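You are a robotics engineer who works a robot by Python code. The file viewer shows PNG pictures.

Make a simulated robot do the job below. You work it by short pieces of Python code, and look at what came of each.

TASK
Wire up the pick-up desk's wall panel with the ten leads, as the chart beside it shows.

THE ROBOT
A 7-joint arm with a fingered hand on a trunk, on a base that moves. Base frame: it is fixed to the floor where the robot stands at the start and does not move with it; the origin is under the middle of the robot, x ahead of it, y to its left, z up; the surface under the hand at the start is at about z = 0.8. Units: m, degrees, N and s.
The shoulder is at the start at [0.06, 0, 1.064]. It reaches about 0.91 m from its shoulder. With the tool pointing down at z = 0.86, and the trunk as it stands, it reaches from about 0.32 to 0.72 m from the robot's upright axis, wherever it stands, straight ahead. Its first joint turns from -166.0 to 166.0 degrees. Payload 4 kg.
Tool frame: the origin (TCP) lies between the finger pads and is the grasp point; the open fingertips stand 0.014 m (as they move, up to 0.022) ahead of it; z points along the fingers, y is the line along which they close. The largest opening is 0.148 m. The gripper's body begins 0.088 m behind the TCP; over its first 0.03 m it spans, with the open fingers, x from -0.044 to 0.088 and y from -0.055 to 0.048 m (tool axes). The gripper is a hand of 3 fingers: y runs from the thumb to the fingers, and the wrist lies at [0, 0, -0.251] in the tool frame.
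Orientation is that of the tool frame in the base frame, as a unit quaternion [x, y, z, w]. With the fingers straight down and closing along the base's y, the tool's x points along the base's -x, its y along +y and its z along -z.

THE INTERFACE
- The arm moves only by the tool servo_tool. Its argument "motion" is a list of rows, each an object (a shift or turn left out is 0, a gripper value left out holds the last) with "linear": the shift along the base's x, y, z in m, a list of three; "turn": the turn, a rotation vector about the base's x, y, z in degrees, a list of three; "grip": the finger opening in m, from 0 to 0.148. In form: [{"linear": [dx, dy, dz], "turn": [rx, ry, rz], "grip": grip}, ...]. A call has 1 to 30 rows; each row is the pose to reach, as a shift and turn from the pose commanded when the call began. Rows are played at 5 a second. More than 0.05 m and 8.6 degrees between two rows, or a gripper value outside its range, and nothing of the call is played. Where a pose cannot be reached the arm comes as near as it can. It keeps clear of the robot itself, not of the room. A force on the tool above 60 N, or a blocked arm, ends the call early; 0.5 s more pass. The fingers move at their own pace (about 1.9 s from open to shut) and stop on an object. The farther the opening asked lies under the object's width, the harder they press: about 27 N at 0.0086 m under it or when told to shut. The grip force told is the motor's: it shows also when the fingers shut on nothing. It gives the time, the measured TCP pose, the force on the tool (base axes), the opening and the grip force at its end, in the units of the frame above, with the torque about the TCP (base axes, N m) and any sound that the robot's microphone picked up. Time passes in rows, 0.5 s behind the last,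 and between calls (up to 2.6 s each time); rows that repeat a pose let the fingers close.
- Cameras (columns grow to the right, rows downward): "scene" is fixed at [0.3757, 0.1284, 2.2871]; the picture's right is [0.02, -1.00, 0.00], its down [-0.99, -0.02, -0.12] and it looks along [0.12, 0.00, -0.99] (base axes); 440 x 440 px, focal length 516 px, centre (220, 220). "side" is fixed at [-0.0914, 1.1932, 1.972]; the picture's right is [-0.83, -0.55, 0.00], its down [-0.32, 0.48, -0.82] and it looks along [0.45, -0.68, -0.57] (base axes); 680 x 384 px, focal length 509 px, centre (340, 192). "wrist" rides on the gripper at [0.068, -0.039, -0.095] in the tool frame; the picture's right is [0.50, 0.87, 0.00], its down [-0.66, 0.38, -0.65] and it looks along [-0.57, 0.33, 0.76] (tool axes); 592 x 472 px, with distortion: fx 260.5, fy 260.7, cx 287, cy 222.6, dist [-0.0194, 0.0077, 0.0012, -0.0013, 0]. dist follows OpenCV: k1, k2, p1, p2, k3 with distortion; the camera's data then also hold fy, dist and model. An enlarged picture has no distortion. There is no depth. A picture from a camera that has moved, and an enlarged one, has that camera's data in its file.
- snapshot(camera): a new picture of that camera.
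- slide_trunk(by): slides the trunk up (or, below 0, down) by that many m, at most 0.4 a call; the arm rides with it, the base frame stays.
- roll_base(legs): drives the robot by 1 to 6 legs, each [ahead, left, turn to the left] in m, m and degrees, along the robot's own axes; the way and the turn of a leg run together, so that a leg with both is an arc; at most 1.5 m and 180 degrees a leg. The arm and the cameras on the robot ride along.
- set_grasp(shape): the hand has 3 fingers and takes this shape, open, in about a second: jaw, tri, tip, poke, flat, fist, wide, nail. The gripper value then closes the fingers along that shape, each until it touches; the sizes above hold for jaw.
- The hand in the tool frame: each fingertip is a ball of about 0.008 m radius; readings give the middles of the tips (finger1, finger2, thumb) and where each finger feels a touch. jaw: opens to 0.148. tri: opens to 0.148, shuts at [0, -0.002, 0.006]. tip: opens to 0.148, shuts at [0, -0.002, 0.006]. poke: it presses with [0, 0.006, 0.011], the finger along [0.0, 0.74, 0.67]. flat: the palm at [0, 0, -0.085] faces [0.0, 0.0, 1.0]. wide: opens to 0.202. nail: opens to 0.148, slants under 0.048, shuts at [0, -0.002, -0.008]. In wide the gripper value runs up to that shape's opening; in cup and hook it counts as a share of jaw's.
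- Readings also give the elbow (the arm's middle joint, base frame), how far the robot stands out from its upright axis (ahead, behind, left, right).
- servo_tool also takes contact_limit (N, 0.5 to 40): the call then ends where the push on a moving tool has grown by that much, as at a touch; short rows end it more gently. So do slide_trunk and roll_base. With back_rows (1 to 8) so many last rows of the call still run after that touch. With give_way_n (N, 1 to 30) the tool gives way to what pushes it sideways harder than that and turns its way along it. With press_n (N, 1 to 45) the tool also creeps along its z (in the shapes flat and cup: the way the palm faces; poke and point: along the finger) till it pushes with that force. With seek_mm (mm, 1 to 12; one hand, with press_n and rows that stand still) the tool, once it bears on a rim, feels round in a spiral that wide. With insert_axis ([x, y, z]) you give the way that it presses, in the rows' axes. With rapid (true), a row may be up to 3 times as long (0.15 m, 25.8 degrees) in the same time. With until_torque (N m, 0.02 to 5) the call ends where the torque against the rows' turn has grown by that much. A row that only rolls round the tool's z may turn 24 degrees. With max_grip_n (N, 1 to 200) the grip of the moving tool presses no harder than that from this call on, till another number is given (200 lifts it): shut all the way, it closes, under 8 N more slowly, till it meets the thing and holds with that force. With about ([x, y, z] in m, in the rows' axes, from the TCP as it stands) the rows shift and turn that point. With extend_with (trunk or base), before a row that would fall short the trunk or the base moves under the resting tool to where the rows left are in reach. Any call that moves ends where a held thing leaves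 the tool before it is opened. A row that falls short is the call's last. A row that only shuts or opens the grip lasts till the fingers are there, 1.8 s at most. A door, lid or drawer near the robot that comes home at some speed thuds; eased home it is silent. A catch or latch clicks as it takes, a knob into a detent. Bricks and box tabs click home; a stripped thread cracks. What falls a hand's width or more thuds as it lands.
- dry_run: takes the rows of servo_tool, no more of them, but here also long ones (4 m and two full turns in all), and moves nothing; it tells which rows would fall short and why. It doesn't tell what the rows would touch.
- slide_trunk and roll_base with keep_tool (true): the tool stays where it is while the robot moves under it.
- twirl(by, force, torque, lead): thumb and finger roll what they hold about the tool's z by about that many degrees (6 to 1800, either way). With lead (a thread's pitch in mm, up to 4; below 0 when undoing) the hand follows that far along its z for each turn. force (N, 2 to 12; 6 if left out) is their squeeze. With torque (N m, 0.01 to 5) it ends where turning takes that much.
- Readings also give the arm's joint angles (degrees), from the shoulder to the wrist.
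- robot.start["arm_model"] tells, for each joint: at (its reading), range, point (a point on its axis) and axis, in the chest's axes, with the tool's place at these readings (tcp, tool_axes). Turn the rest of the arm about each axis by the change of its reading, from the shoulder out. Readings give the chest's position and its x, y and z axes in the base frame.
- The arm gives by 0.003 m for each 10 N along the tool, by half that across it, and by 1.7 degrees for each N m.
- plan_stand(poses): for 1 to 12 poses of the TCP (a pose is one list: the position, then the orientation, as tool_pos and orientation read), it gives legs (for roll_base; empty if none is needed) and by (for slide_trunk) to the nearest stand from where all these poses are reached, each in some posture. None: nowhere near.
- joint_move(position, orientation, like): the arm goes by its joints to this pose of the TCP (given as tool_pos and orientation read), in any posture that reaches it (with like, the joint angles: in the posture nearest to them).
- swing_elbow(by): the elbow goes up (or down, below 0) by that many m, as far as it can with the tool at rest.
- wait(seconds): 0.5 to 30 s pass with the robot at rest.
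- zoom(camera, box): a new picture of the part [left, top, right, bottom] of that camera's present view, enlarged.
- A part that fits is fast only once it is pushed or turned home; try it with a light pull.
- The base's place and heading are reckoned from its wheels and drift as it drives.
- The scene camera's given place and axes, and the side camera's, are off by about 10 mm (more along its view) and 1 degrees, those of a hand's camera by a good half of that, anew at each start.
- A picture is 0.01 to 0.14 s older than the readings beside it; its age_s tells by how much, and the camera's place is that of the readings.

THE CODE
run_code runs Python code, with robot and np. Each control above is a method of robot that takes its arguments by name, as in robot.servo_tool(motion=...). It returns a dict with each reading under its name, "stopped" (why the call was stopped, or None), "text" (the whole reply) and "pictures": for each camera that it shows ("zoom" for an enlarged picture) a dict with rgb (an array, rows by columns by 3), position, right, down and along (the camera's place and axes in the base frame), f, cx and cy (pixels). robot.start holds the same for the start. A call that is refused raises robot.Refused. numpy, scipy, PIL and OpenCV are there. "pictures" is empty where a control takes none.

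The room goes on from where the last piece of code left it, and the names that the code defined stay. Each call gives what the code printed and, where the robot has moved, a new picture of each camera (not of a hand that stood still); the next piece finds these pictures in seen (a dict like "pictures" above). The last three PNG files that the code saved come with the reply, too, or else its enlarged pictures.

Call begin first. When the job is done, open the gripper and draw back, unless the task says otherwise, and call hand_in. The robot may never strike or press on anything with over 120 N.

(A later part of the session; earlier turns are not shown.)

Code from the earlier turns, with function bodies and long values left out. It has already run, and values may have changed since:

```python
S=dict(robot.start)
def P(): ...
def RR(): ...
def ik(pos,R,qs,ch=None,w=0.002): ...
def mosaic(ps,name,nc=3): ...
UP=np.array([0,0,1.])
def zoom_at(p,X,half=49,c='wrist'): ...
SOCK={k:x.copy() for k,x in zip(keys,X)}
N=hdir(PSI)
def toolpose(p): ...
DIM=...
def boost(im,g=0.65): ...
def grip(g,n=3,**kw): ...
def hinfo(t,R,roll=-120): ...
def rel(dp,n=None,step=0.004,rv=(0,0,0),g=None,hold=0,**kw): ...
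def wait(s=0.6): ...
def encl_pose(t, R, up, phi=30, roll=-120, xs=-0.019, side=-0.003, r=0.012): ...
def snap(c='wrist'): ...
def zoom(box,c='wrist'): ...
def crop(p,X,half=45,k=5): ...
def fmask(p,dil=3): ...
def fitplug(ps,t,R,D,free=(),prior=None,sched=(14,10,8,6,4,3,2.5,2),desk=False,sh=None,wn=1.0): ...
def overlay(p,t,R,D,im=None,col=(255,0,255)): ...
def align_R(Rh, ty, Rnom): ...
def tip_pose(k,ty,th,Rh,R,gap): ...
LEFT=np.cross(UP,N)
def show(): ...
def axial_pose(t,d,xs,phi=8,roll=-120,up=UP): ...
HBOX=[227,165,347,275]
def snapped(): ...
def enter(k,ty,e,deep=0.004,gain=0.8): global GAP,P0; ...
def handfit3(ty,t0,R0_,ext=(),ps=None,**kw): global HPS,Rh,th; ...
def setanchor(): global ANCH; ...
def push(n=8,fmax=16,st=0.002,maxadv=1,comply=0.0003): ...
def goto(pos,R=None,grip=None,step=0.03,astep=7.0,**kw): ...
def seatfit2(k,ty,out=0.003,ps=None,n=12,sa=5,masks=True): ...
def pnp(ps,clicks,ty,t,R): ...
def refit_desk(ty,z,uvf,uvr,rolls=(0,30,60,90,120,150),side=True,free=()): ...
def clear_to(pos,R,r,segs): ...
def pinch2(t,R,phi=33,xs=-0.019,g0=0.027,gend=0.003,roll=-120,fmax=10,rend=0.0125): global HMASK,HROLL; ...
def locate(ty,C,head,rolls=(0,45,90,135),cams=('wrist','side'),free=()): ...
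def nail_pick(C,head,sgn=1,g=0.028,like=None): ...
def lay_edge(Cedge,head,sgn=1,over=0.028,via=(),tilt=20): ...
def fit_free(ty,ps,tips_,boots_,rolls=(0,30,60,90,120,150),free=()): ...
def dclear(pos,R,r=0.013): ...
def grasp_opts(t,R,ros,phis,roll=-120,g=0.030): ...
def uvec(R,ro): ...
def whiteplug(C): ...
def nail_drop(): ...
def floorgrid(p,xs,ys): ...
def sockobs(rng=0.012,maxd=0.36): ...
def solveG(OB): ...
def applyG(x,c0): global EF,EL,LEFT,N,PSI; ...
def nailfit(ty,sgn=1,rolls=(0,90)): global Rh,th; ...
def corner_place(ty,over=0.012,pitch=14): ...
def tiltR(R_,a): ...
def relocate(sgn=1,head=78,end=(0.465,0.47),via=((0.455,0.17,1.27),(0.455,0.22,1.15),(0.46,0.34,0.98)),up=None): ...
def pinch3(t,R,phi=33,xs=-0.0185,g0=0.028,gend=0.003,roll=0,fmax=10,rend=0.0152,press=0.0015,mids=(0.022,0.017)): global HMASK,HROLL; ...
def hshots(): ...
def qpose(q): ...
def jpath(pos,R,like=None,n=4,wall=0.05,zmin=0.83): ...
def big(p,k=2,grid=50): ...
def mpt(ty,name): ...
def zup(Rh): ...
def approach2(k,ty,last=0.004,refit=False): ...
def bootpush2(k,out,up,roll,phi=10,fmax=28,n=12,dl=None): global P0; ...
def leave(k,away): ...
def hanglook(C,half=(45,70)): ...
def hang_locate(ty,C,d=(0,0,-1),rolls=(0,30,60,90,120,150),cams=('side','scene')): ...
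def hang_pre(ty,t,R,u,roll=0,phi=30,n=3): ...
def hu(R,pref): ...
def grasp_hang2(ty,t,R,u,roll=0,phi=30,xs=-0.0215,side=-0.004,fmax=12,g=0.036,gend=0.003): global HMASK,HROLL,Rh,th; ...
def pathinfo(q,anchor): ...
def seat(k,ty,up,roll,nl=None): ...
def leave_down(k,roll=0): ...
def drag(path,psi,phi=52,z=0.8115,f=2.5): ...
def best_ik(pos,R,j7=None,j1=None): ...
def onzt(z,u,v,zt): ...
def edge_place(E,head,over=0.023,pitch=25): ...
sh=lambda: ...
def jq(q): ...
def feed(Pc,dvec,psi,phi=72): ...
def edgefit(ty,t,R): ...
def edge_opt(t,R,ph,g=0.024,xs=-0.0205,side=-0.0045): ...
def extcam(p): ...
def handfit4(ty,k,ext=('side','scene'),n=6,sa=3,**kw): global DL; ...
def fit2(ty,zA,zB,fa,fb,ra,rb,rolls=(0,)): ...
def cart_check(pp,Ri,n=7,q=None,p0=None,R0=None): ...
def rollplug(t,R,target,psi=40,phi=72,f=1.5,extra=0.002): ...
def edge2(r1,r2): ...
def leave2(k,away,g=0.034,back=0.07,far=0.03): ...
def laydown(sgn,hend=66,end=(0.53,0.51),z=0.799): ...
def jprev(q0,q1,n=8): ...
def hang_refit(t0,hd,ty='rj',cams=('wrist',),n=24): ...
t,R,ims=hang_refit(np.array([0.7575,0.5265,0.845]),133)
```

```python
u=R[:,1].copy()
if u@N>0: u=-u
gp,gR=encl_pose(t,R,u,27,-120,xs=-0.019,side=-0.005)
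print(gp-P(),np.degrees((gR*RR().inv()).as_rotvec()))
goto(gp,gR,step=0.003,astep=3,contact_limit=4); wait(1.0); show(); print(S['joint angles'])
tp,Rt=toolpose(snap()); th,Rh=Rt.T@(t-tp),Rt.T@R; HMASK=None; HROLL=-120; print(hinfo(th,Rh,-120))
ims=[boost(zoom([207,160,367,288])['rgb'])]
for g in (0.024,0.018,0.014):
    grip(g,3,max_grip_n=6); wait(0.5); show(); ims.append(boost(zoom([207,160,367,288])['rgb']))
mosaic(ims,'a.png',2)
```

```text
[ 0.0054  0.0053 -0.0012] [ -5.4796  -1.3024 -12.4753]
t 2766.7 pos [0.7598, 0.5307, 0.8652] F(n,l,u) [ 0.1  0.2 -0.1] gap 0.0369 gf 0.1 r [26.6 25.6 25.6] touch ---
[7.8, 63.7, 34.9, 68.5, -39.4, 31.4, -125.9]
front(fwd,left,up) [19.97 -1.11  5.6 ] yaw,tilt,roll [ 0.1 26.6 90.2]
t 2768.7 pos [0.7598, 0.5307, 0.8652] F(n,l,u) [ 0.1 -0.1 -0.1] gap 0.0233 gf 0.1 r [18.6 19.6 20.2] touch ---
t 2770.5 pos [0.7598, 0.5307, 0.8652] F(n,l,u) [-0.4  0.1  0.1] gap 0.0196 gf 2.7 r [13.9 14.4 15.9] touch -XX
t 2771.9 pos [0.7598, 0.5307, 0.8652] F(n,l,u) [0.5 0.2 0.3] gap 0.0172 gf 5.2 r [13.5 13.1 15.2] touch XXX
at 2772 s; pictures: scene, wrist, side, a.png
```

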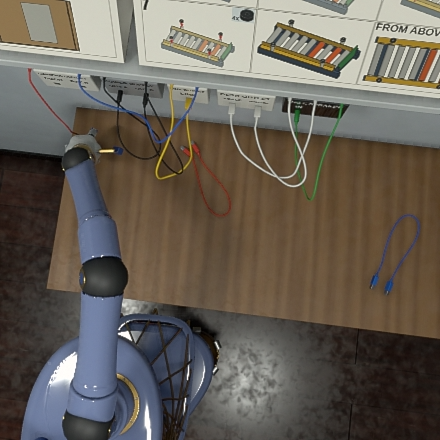

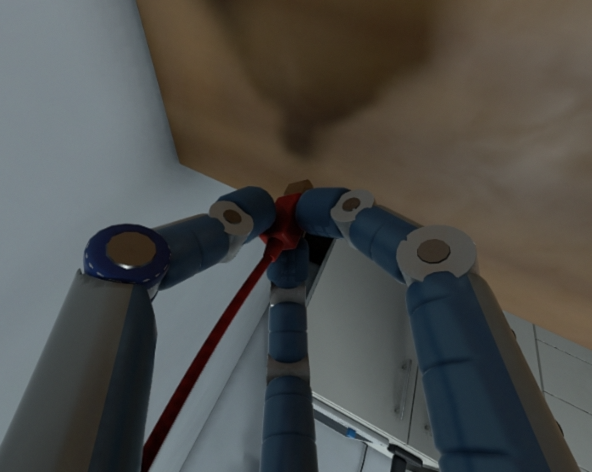

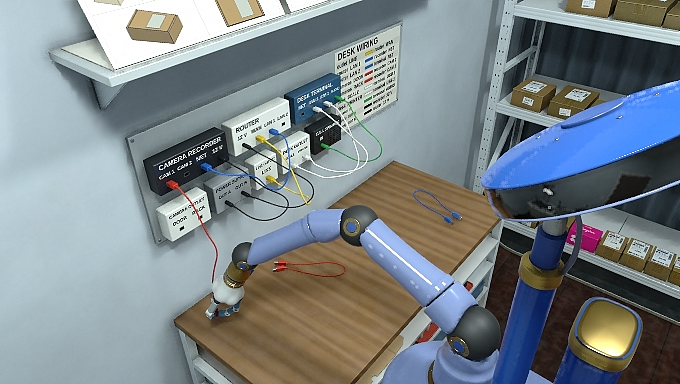

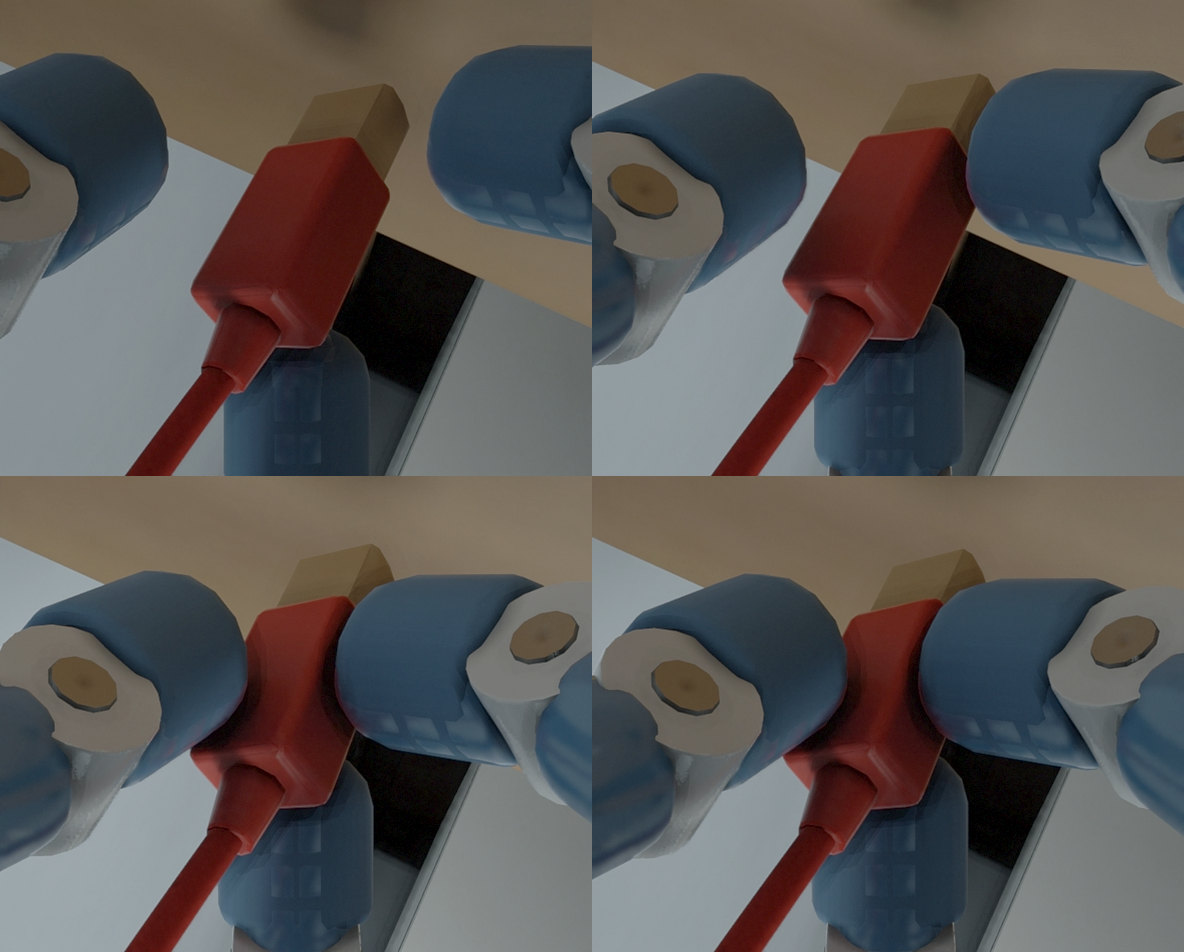

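```python
ims=[boost(zoom([207,160,367,288])['rgb'])]
grip(0.010,4,max_grip_n=8); wait(1); show(); ims.append(boost(zoom([207,160,367,288])['rgb']))
wait(5); show(); ims.append(boost(zoom([207,160,367,288])['rgb']))
r=handfit3('rj',th,Rh,ext=('side',),n=8,sa=5,st=0.0015); mosaic(ims+r,'a.png',3)
```

```text
t 2773.8 pos [0.7598, 0.5307, 0.8652] F(n,l,u) [-0.  -0.1  0. ] gap 0.0172 gf 7.9 r [12.  13.  15.1] touch XXX
t 2778.8 pos [0.7598, 0.5307, 0.8652] F(n,l,u) [ 0.1  0.1 -0. ] gap 0.0171 gf 7.5 r [11.8 13.  15.1] touch XXX
    front(fwd,left,up) [21.25 -0.52  2.84] yaw,tilt,roll [-1.3 21.4 91.6] 0.49 [array([1.3, 0. ])]
    front(fwd,left,up) [21.17 -0.47  2.87] yaw,tilt,roll [-1.3 21.5 91.5] 0.46 [array([ 1.4, -0. ])]
    front(fwd,left,up) [21.2  -0.29  3.13] yaw,tilt,roll [-0.6 22.4 91.2] 0.46 [array([ 1.1, -0.1])]
at 2779 s; pictures: scene, wrist, side, a.png
```

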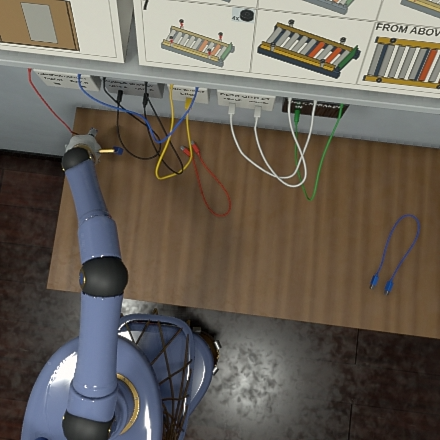

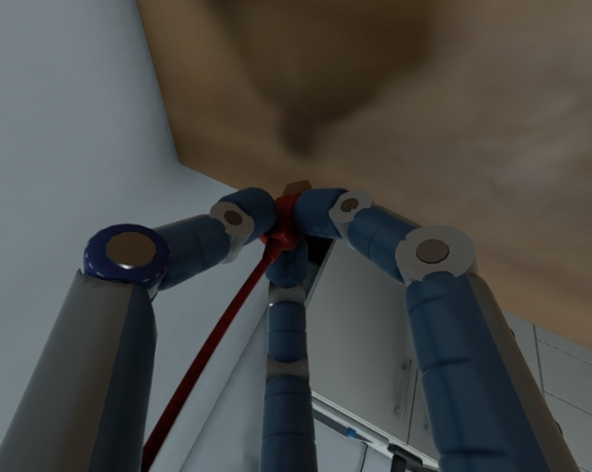

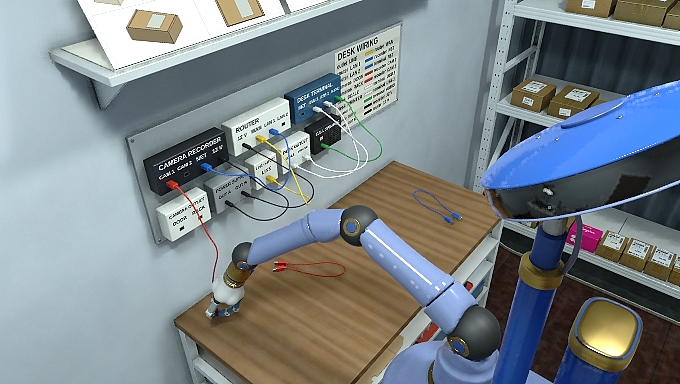

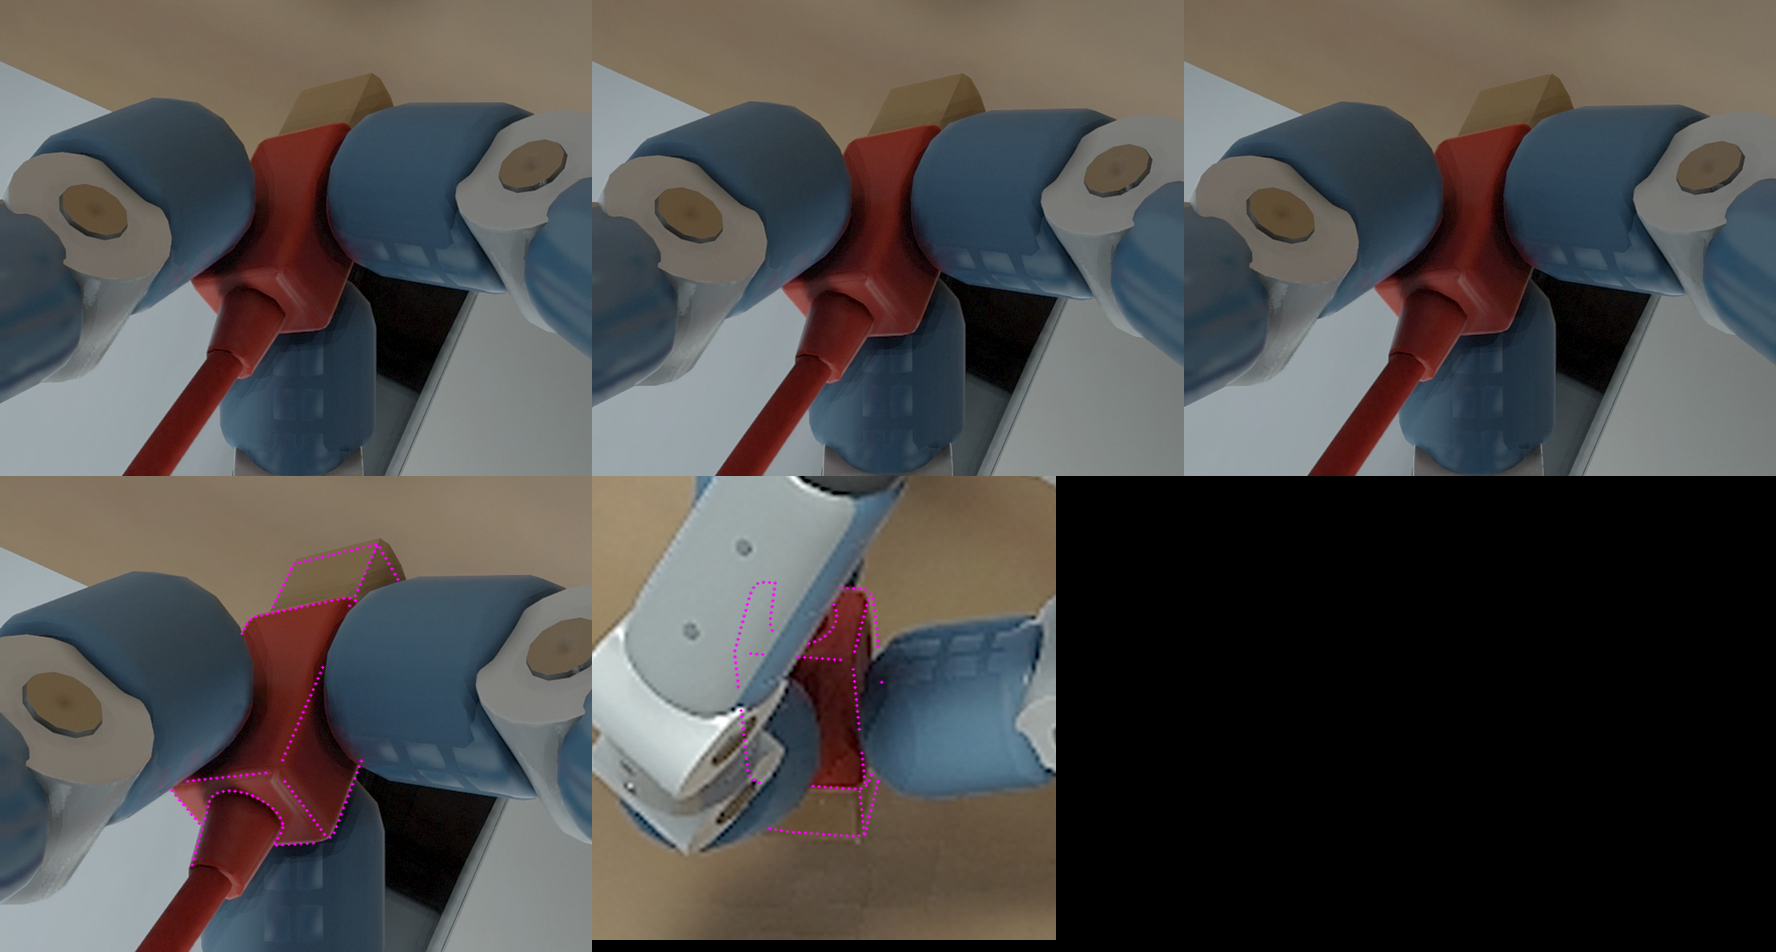

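```python
k='RACK'; setanchor()
p1=P()-N*0.05+UP*0.06; goto(p1,gR,step=0.012,contact_limit=4); show()
p2=p1-N*0.09+UP*0.05; goto(p2,gR,step=0.015,contact_limit=4); show(); print(S['joint angles'])
Rn=axial_pose(SOCK[k],N,0,22,-120,LEFT)[1]; Ri=align_R(Rh,'rj',Rn); fp=tip_pose(k,'rj',th,Rh,Ri,0.17)+LEFT*0.02
qf,e_,a_=ik(fp,Ri,[-24,46,-2,84,59,-58,-70]); jprev(np.array(S['joint angles']),qf)
```

```text
t 2782.4 pos [0.7107, 0.537, 0.9258] F(n,l,u) [-0.5 -0.1  0.3] gap 0.0176 gf 7.6 r [12.6 11.8 13.8] touch XXX
t 2787.1 pos [0.6212, 0.5492, 0.9744] F(n,l,u) [0.4 0.5 0.4] gap 0.0177 gf 7.5 r [12.7 13.1 13.8] touch XXX
[15.4, 33.1, 38.9, 105.4, -35.3, 23.9, -115.1]
[  15.   33.   39.  105.  -35.   24. -115.] tcp [0.62  0.55  0.975] cam [0.585 0.457 1.047] w [0.513 0.508 1.198]
[   8.   32.   34.  107.  -21.   10. -107.] tcp [0.631 0.616 0.985] cam [0.573 0.515 1.026] w [0.502 0.534 1.184]
[   1.   32.   29.  110.   -7.   -4. -100.] tcp [0.648 0.656 1.005] cam [0.566 0.565 1.016] w [0.489 0.558 1.172]
[ -6.  31.  24. 112.   7. -18. -92.] tcp [0.668 0.669 1.03 ] cam [0.565 0.603 1.014] w [0.474 0.579 1.162]
[-13.  30.  19. 114.  21. -33. -84.] tcp [0.682 0.656 1.055] cam [0.568 0.626 1.02 ] w [0.458 0.598 1.153]
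[-20.  29.  13. 116.  35. -47. -76.] tcp [0.684 0.621 1.081] cam [0.572 0.632 1.031] w [0.441 0.615 1.146]
[-27.  29.   8. 118.  49. -61. -69.] tcp [0.666 0.572 1.107] cam [0.571 0.622 1.047] w [0.424 0.63  1.141]
[-34.  28.   3. 120.  63. -75. -61.] tcp [0.626 0.52  1.134] cam [0.56  0.599 1.067] w [0.406 0.642 1.137]
at 2787 s; pictures: scene, wrist, side
```

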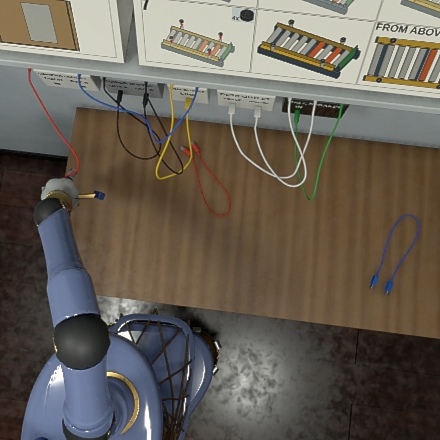

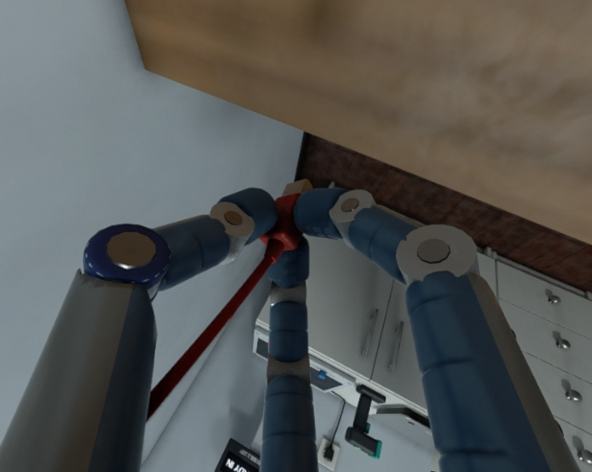

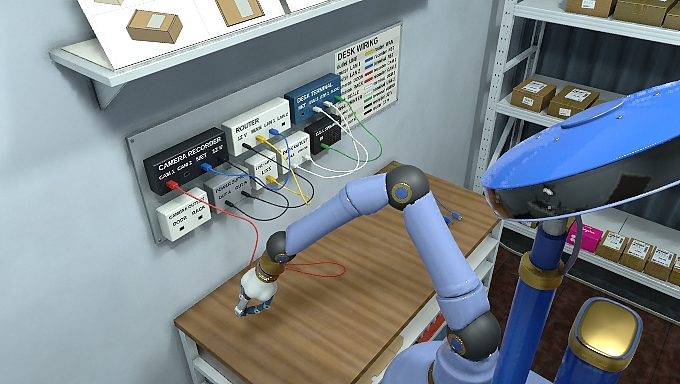

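```python
jpath(fp,Ri,like=qf,n=6); wait(1); show()
```

```text
jpath [-33.7, 27.6, 3.5, 120.1, 63.3, -74.8, -60.9] 0.137 0.947
t 2794.0 pos [0.6263, 0.5198, 1.1344] F(n,l,u) [-0.1  0.  -0.1] gap 0.0176 gf 7.9 r [11.2 13.1 13.8] touch XXX
at 2794 s; pictures: scene, wrist, side
```

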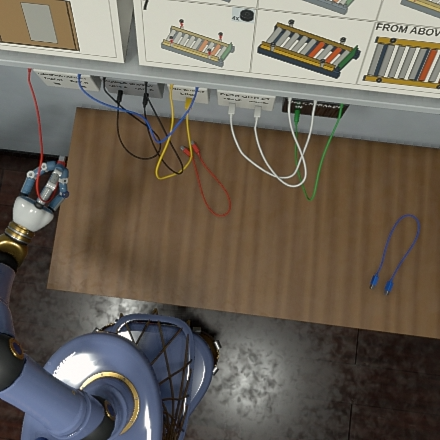

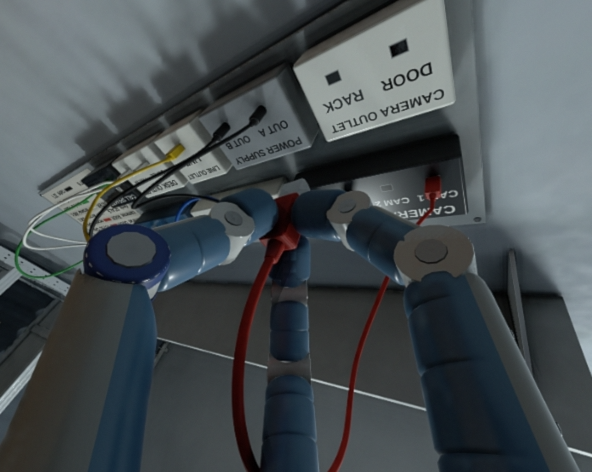

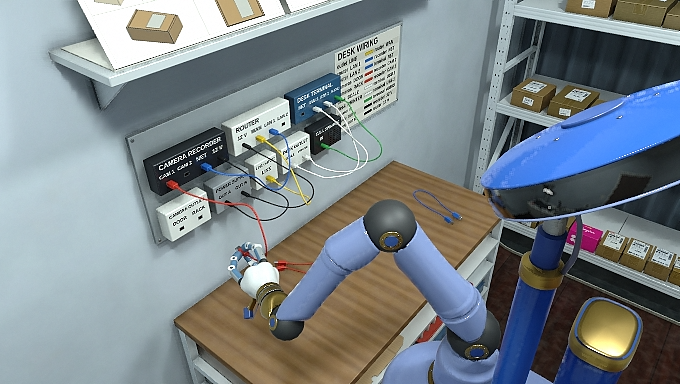

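```python
pp=tip_pose(k,'rj',th,Rh,Ri,0.06); goto(pp,Ri,step=0.012,contact_limit=4); wait(1); show(); print(S['joint angles'])
r=handfit4('rj',k,ext=('side','scene')); mosaic(r,'a.png',3)
```

```text
t 2799.8 pos [0.7309, 0.4844, 1.1334] F(n,l,u) [-0.   0.2 -0. ] gap 0.0175 gf 7.8 r [11.2 13.1 13.8] touch XXX
[-27.0, 37.0, -0.6, 101.7, 57.8, -63.8, -65.3]
DL [-0.3  0.2  0.1] ['RACK', 'DOOR']
    front(fwd,left,up) [21.24  0.09  1.66] yaw,tilt,roll [ 0.3 17.8 87.9] 0.46 [array([0.3, 0.3]), array([0.3, 0.8])]
    front(fwd,left,up) [21.26  0.08  1.65] yaw,tilt,roll [ 0.3 17.8 87.9] 0.46 [array([0.3, 0.3]), array([0.4, 0.8])]
    front(fwd,left,up) [21.23  0.09  1.66] yaw,tilt,roll [ 0.2 17.8 87.8] 0.46 [array([0.3, 0.3]), array([0.3, 0.8])]
at 2800 s; pictures: scene, wrist, side, a.png
```

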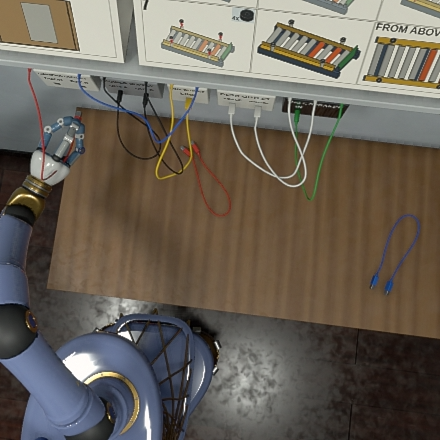

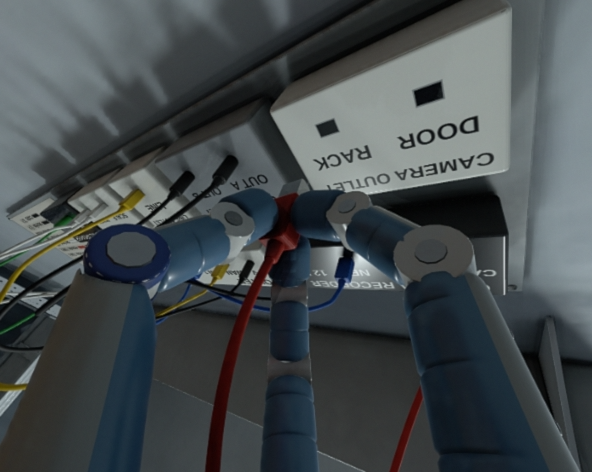

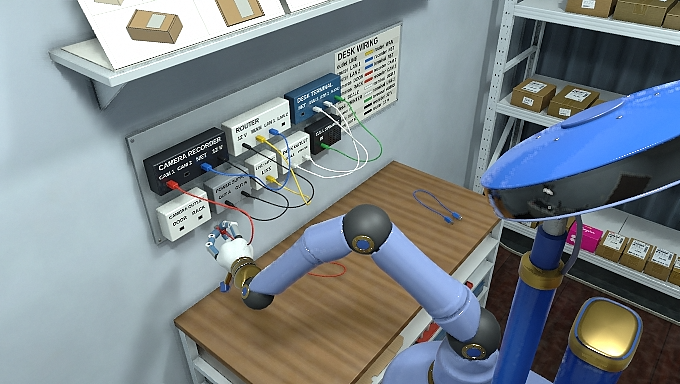

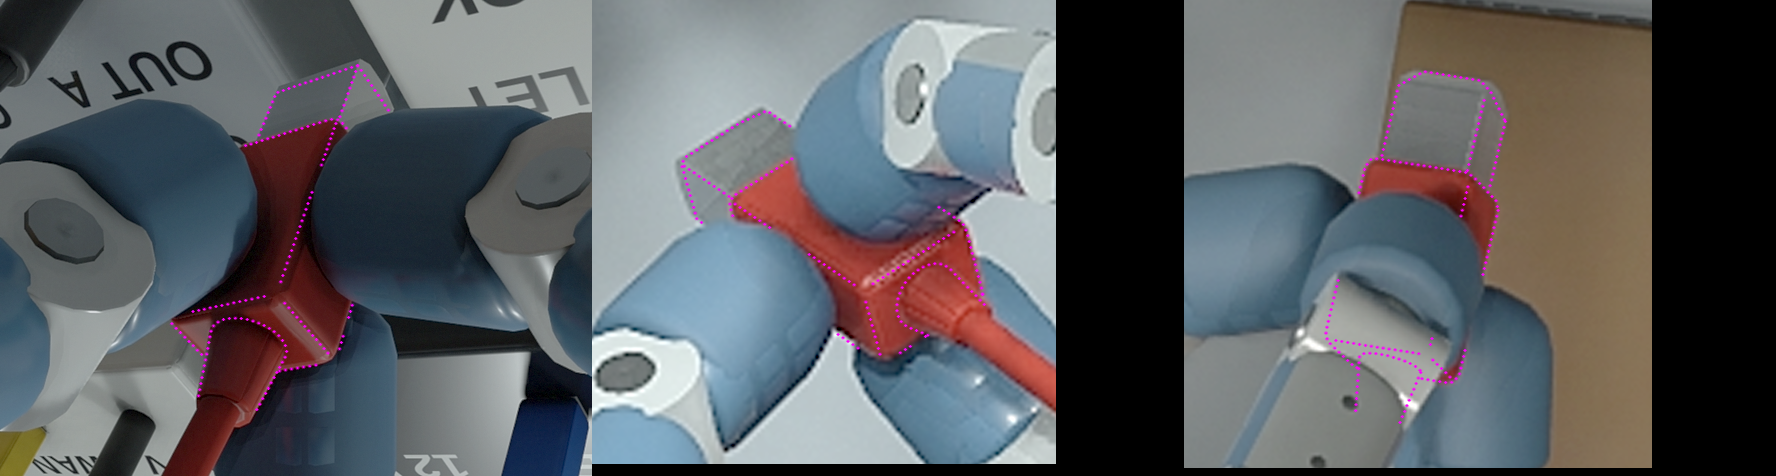

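```python
setanchor()
Ri=align_R(Rh,'rj',RR()); pp=tip_pose(k,'rj',th,Rh,Ri,0.035); goto(pp,Ri,step=0.008,astep=3,contact_limit=4); wait(1)
r=handfit4('rj',k,ext=('side','scene')); setanchor()
e,ims=approach2(k,'rj',last=0.005); show(); mosaic(r+ims,'a.png',2)
```

```text
DL [-0.   0.  -1.5] ['RACK', 'DOOR']
    front(fwd,left,up) [20.88  0.35  1.75] yaw,tilt,roll [ 0.2 17.7 87.2] 0.41 [array([0.3, 0.8]), array([0.2, 0.3])]
    front(fwd,left,up) [20.89  0.34  1.74] yaw,tilt,roll [ 0.3 17.7 87.3] 0.41 [array([0.3, 0.8]), array([0.2, 0.3])]
    front(fwd,left,up) [20.83  0.36  1.78] yaw,tilt,roll [ 0.2 17.8 87.1] 0.4 [array([0.3, 0.9]), array([0.1, 0.3])]
RACK: cam [ 0.7  1.3 -0.7] ['DOOR'] 1.14 | err n,l,u [15.15 -0.7   0.83] | plug ypr [-0.1 -0.  -0.1] | fit 0.00 front(fwd,left,up) [20.88  0.35  1.75] yaw,tilt,roll [ 0.2 17.7 87.2] gap 0.0175
RACK: cam [-0.   0.7 -0.8] ['DOOR'] 0.81 | err n,l,u [4.84 0.28 0.43] | plug ypr [-0.2 -0.   0.1] | fit 0.00 front(fwd,left,up) [20.88  0.35  1.75] yaw,tilt,roll [ 0.2 17.7 87.2] gap 0.0175
t 2806.2 pos [0.7852, 0.4757, 1.1354] F(n,l,u) [-0.1 -0.3 -0.4] gap 0.0175 gf 8.5 r [11.1 13.1 13.8] touch XXX
at 2806 s; pictures: scene, wrist, side, a.png
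```

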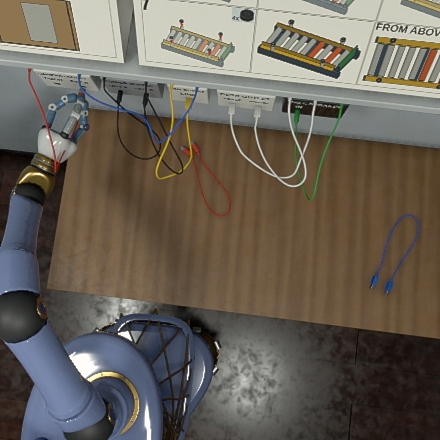

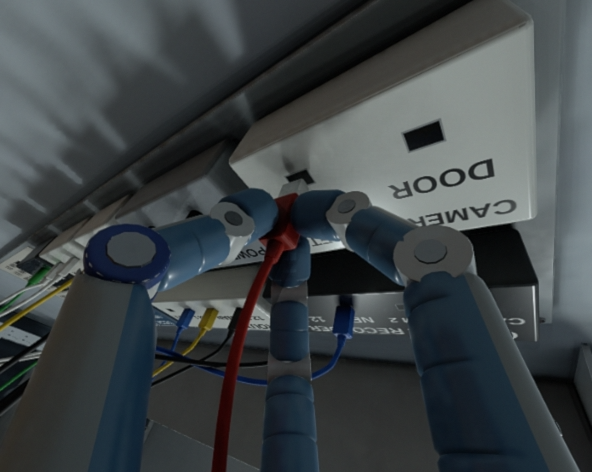

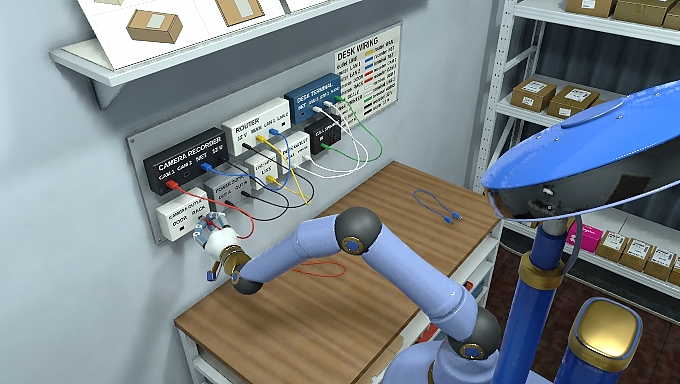

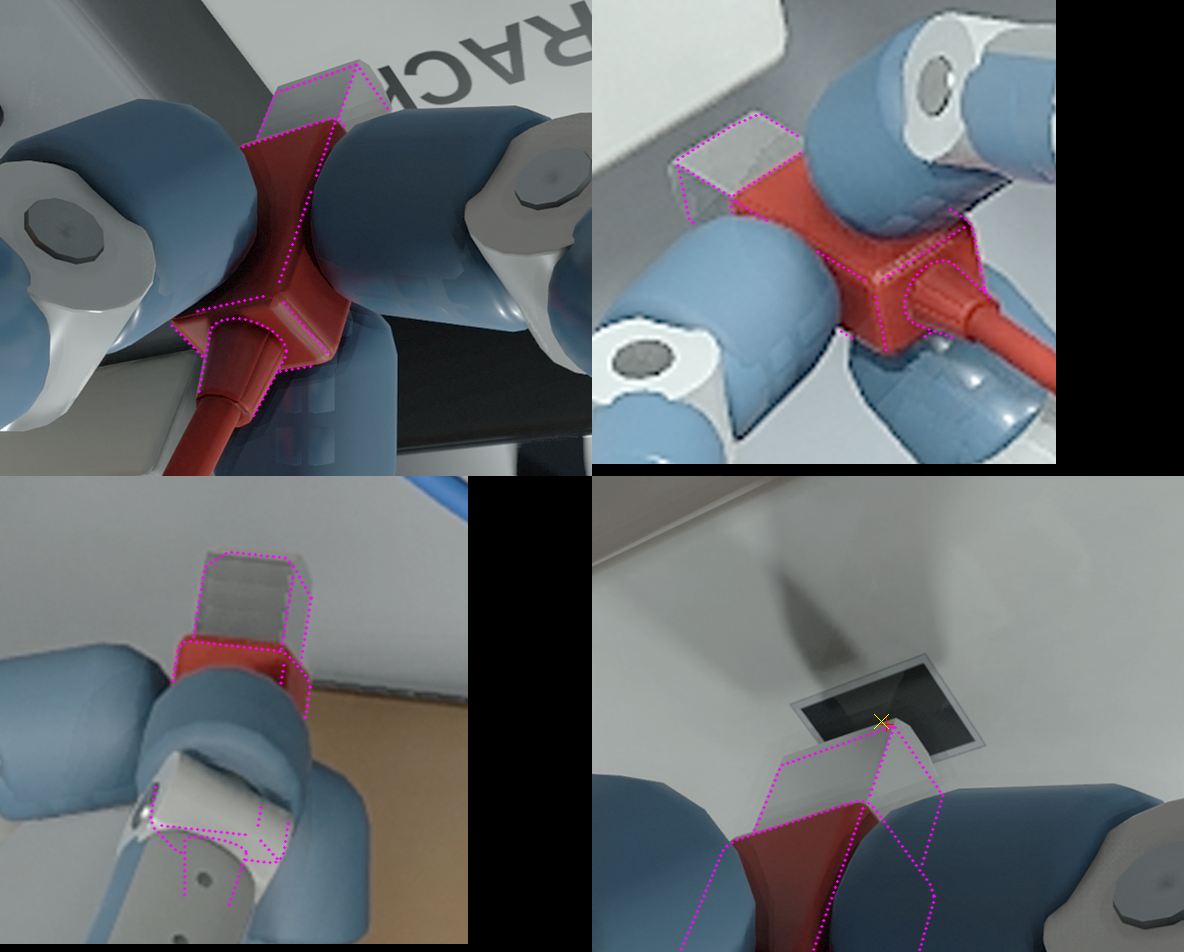

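```python
ok=enter(k,'rj',e)
z=zoom(HBOX); mosaic([boost(z['rgb'])],'a.png',1)
```

```text
t 2809.7 pos [0.7944, 0.4762, 1.136] F(n,l,u) [-2.1  0.  -0.7] gap 0.0175 gf 8.0 r [11.1 13.1 13.8] touch XXX
adv 4.2
at 2810 s; pictures: scene, wrist, side, a.png
```

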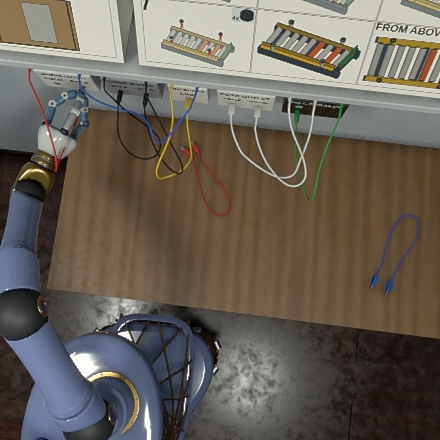

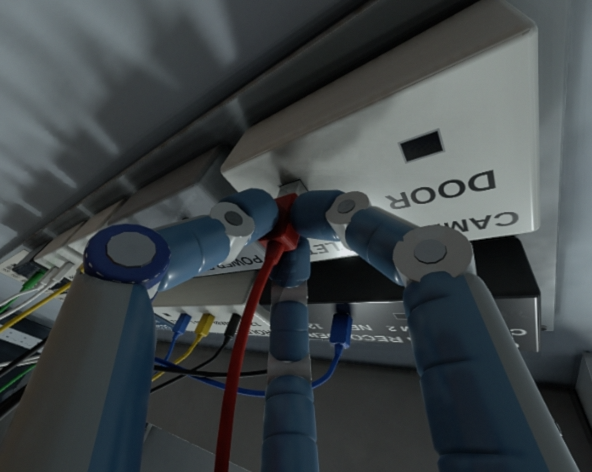

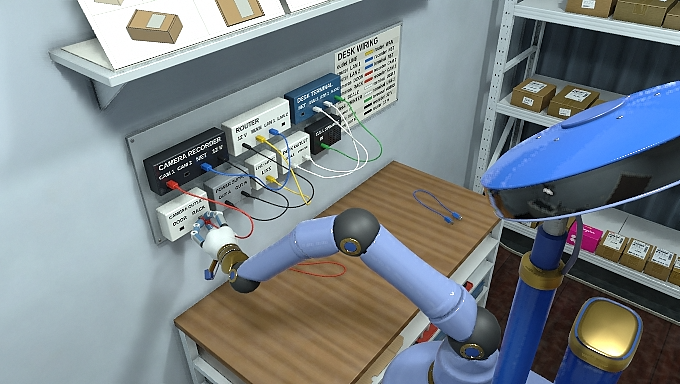

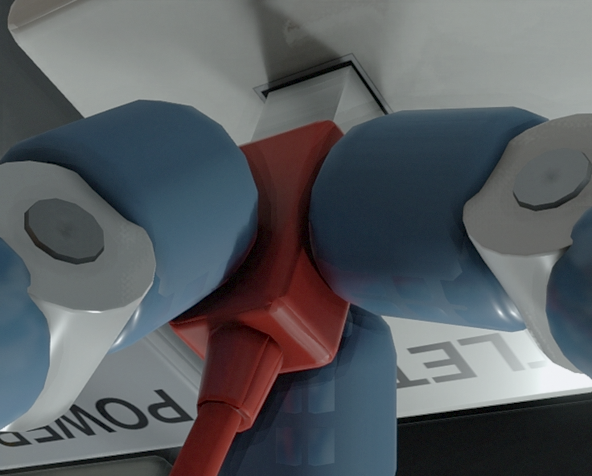

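```python
got=push(8,fmax=7.0,maxadv=0.013); print(got)
rel(-N*0.003,step=0.0015,hold=1); wait(0.4); show()
grip(0.026,3,max_grip_n=200); show()
rel(-N*0.008,step=0.003); grip(0.034,2); wait(0.4); show()
gp,gR=axial_pose(SOCK[k],N,-0.042,12,-120,LEFT)
goto(gp,gR,step=0.004,astep=4,contact_limit=3); wait(0.6); show()
t,R,ims=seatfit2(k,'rj'); mosaic(ims,'a.png',2)
```

```text
adv 5.6 [-3.8 -0.2  0. ] gap 0.0176  
    adv 7.1 [-3.4  0.1 -0.2] gap 0.0176  
    adv 7.9 [-5.1 -0.2 -0.1] gap 0.018  
    adv 9.6 [-7.  -0.  -0.5] gap 0.0184  
False
Traceback (most recent call last):
  File "code380", line 2, in <module>
    rel(-N*0.003,step=0.0015,hold=1); wait(0.4); show()
                                      ~~~~^^^^^
  File "code28", line 10, in wait
    def wait(s=0.6): return upd(robot.wait(seconds=s))
                                ~~~~~~~~~~^^^^^^^^^^^
Refused: 0.4 is not a number from 0.5 to 30
at 2815 s; pictures: scene, wrist, side
```

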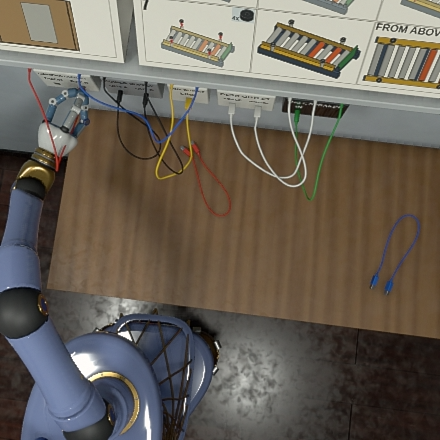

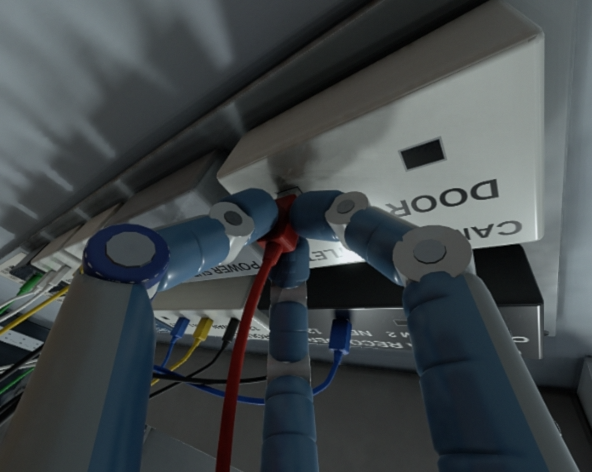

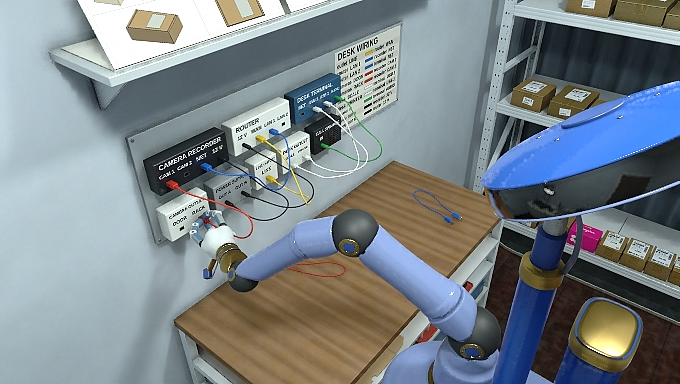

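```python
got=push(4,fmax=8.5,maxadv=0.013); print(got)
rel(-N*0.003,step=0.0015,hold=1); wait(0.5); show()
grip(0.026,3,max_grip_n=200); show()
rel(-N*0.008,step=0.003); grip(0.034,2); wait(0.5); show()
gp,gR=axial_pose(SOCK[k],N,-0.042,12,-120,LEFT)
goto(gp,gR,step=0.004,astep=4,contact_limit=3); wait(0.6); show()
t,R,ims=seatfit2(k,'rj'); mosaic(ims,'a.png',2)
```

```text
adv 9.4 [-4.9  0.1 -0.6] gap 0.0181  
    adv 10.5 [-7.8  0.2 -0.1] gap 0.0182  
    adv 11.6 [-8.9  0.8 -0.4] gap 0.0179  
False
t 2820.5 pos [0.8, 0.4752, 1.1361] F(n,l,u) [-3.5  0.  -1.5] gap 0.0171 gf 7.4 r [10.  13.4 12.9] touch XXX
t 2822.4 pos [0.8001, 0.4753, 1.1358] F(n,l,u) [-0.6  0.1 -0.2] gap 0.0265 gf 0.0 r [19.8 20.  19.6] touch ---
t 2824.7 pos [0.7959, 0.4753, 1.1353] F(n,l,u) [ 0.1  0.3 -0.3] gap 0.0354 gf 0.0 r [23.9 24.7 25.5] touch ---
t 2826.8 pos [0.7759, 0.4739, 1.134] F(n,l,u) [ 0.2 -0.   0.2] gap 0.0354 gf 0.0 r [23.9 24.7 25.5] touch ---
cam [ 0.6  0.8 -1.5] ['RACK', 'DOOR'] 0.58
RACK: out 4.3 mm, ypr [ 0.5 -2.2 -0.2], score 0.43 [array([-0.1, -0.3]), array([ 0. , -0.1])]
RACK: out 4.3 mm, ypr [ 0.5 -2.3 -0.2], score 0.42 [array([-0.1, -0.3]), array([ 0. , -0.1])]
at 2827 s; pictures: scene, wrist, side, a.png
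```

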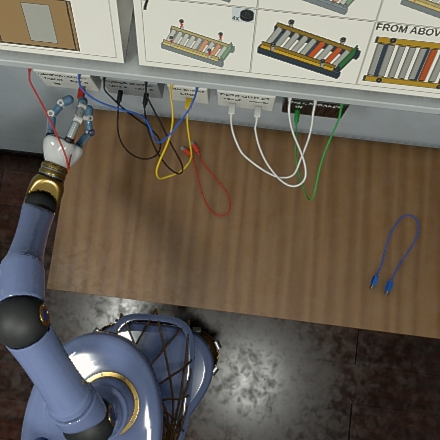

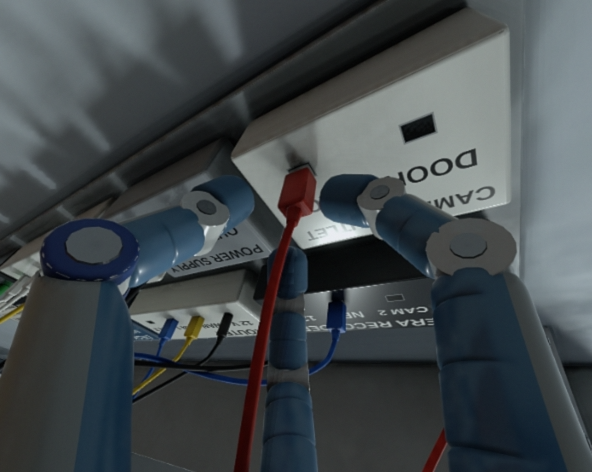

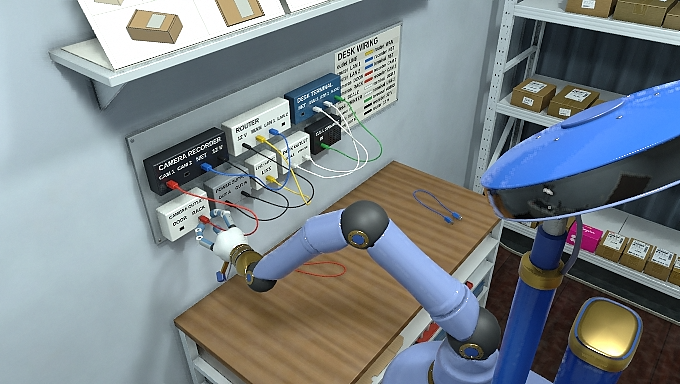

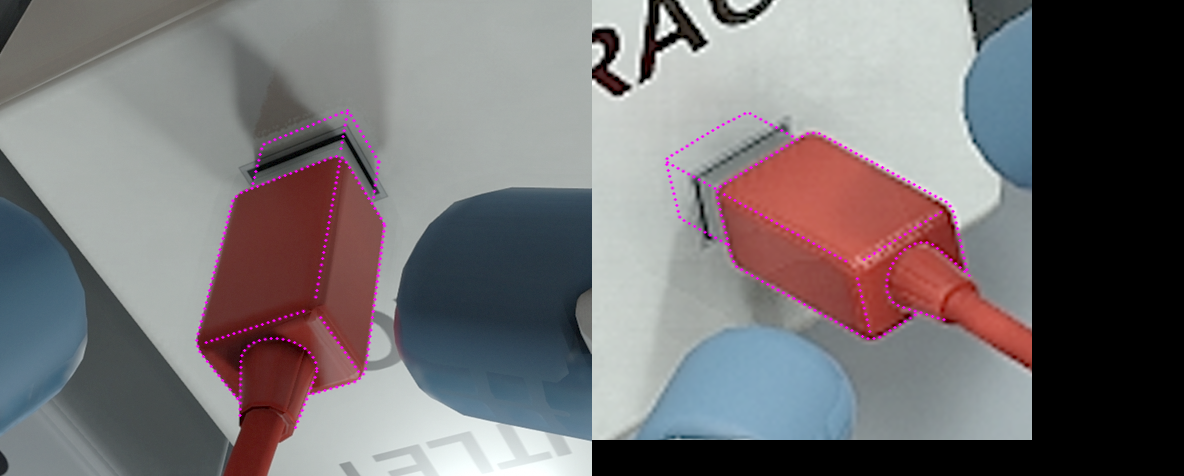

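```python
got=bootpush2(k,0.0043,LEFT,-120); print(got); show()
```

```text
t 2832.1 pos [0.7814, 0.4754, 1.1368] F(n,l,u) [-1.5  1.  -0.1] gap 0.0087 gf 8.7 r [10.  10.2 10.6] touch XXX
    adv 0.5 [-6.6  0.9  0.3] gap 0.0092  
    adv 1.0 [-8.1  0.9  0. ] gap 0.0098  
    adv 2.0 [-12.3   1.2   0.5] gap 0.0095  
    adv 3.0 [-14.8   1.5   0.1] gap 0.0103  
    adv 6.9 [-11.    1.5   0.2] gap 0.0102 SNAP 
    adv 7.2 [-14.3   1.1   0.1] gap 0.0103  
True
t 2839.3 pos [0.7888, 0.4762, 1.1383] F(n,l,u) [-14.3   1.1   0.1] gap 0.0103 gf 8.5 r [ 8.1 10.6 10.6] touch XXX
at 2839 s; pictures: scene, wrist, side, 3855_zoom.png, 3856_zoom.png
```

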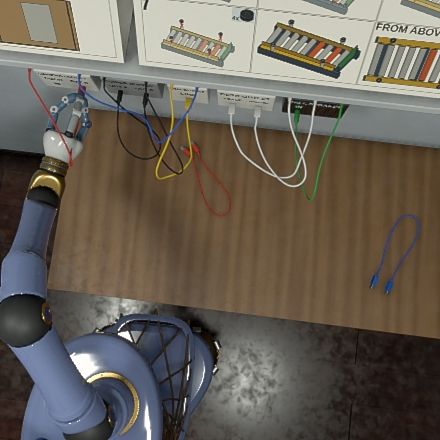

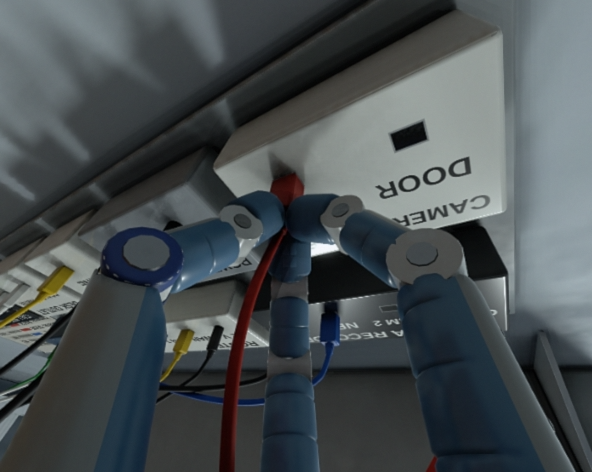

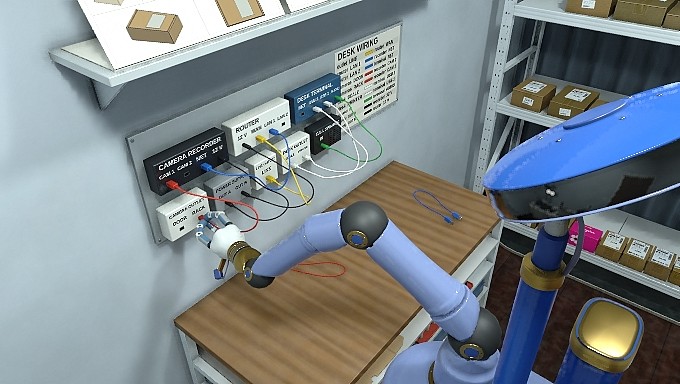

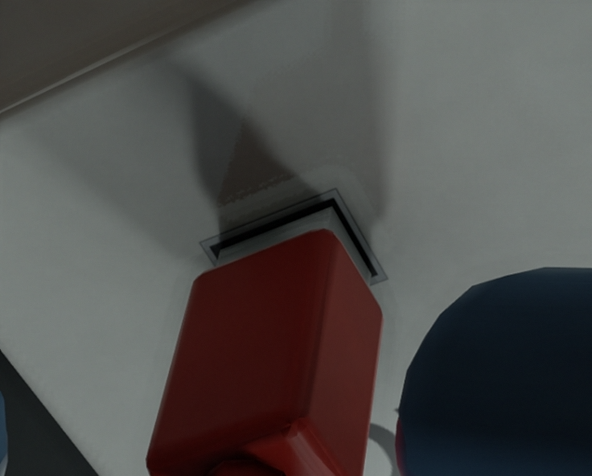

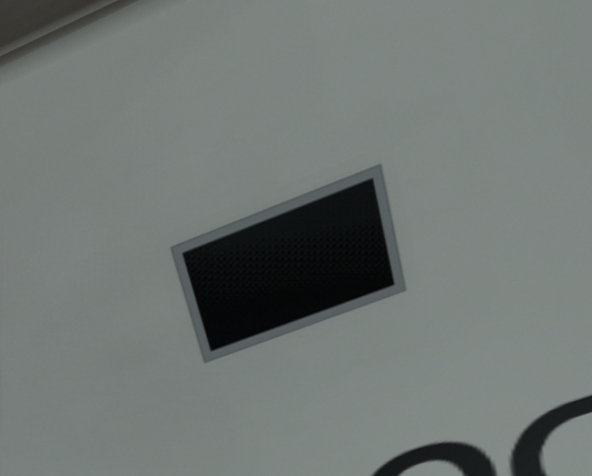

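```python
leave2('RACK',LEFT*0.97-UP*0.2,far=0.06)
rel(-N*0.10+LEFT*0.02,step=0.015,contact_limit=4); wait(1); show(); print(S['joint angles'])
```

```text
t 2842.0 pos [0.7885, 0.4745, 1.1368] F(n,l,u) [-1.   0.2 -0.2] gap 0.0349 gf 0.1 r [25.9 24.2 25.5] touch ---
t 2850.6 pos [0.7063, 0.5833, 1.1165] F(n,l,u) [ 0.4 -0.1  0.2] gap 0.0349 gf 0.1 r [25.9 24.2 25.5] touch ---
clear
t 2856.0 pos [0.6088, 0.6196, 1.1166] F(n,l,u) [-0.2  0.2 -0. ] gap 0.0349 gf 0.1 r [25.9 24.2 25.5] touch ---
[-41.0, 31.0, 6.1, 119.9, 60.1, -77.4, -56.8]
at 2856 s; pictures: scene, wrist, side
```

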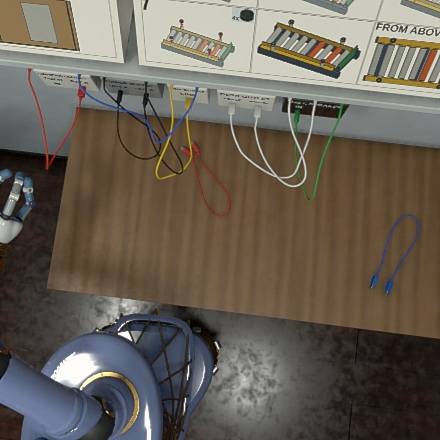

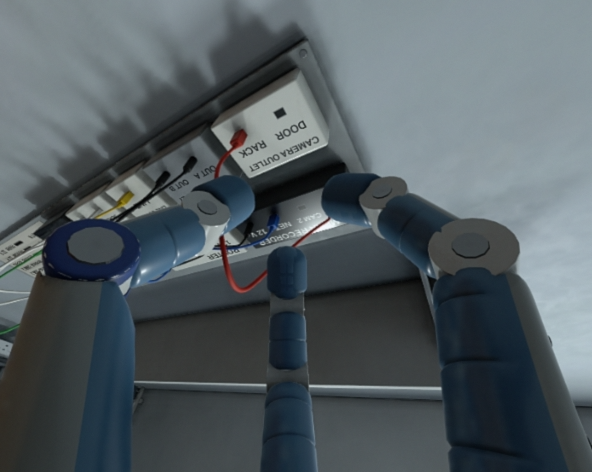

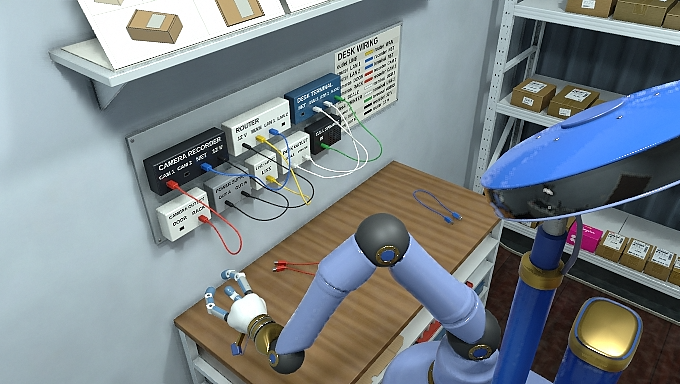

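```python
zb=zoom([165,130,255,220],'scene'); mosaic([zb],'a.png',1)
```

```text
at 2856 s; pictures: a.png
```

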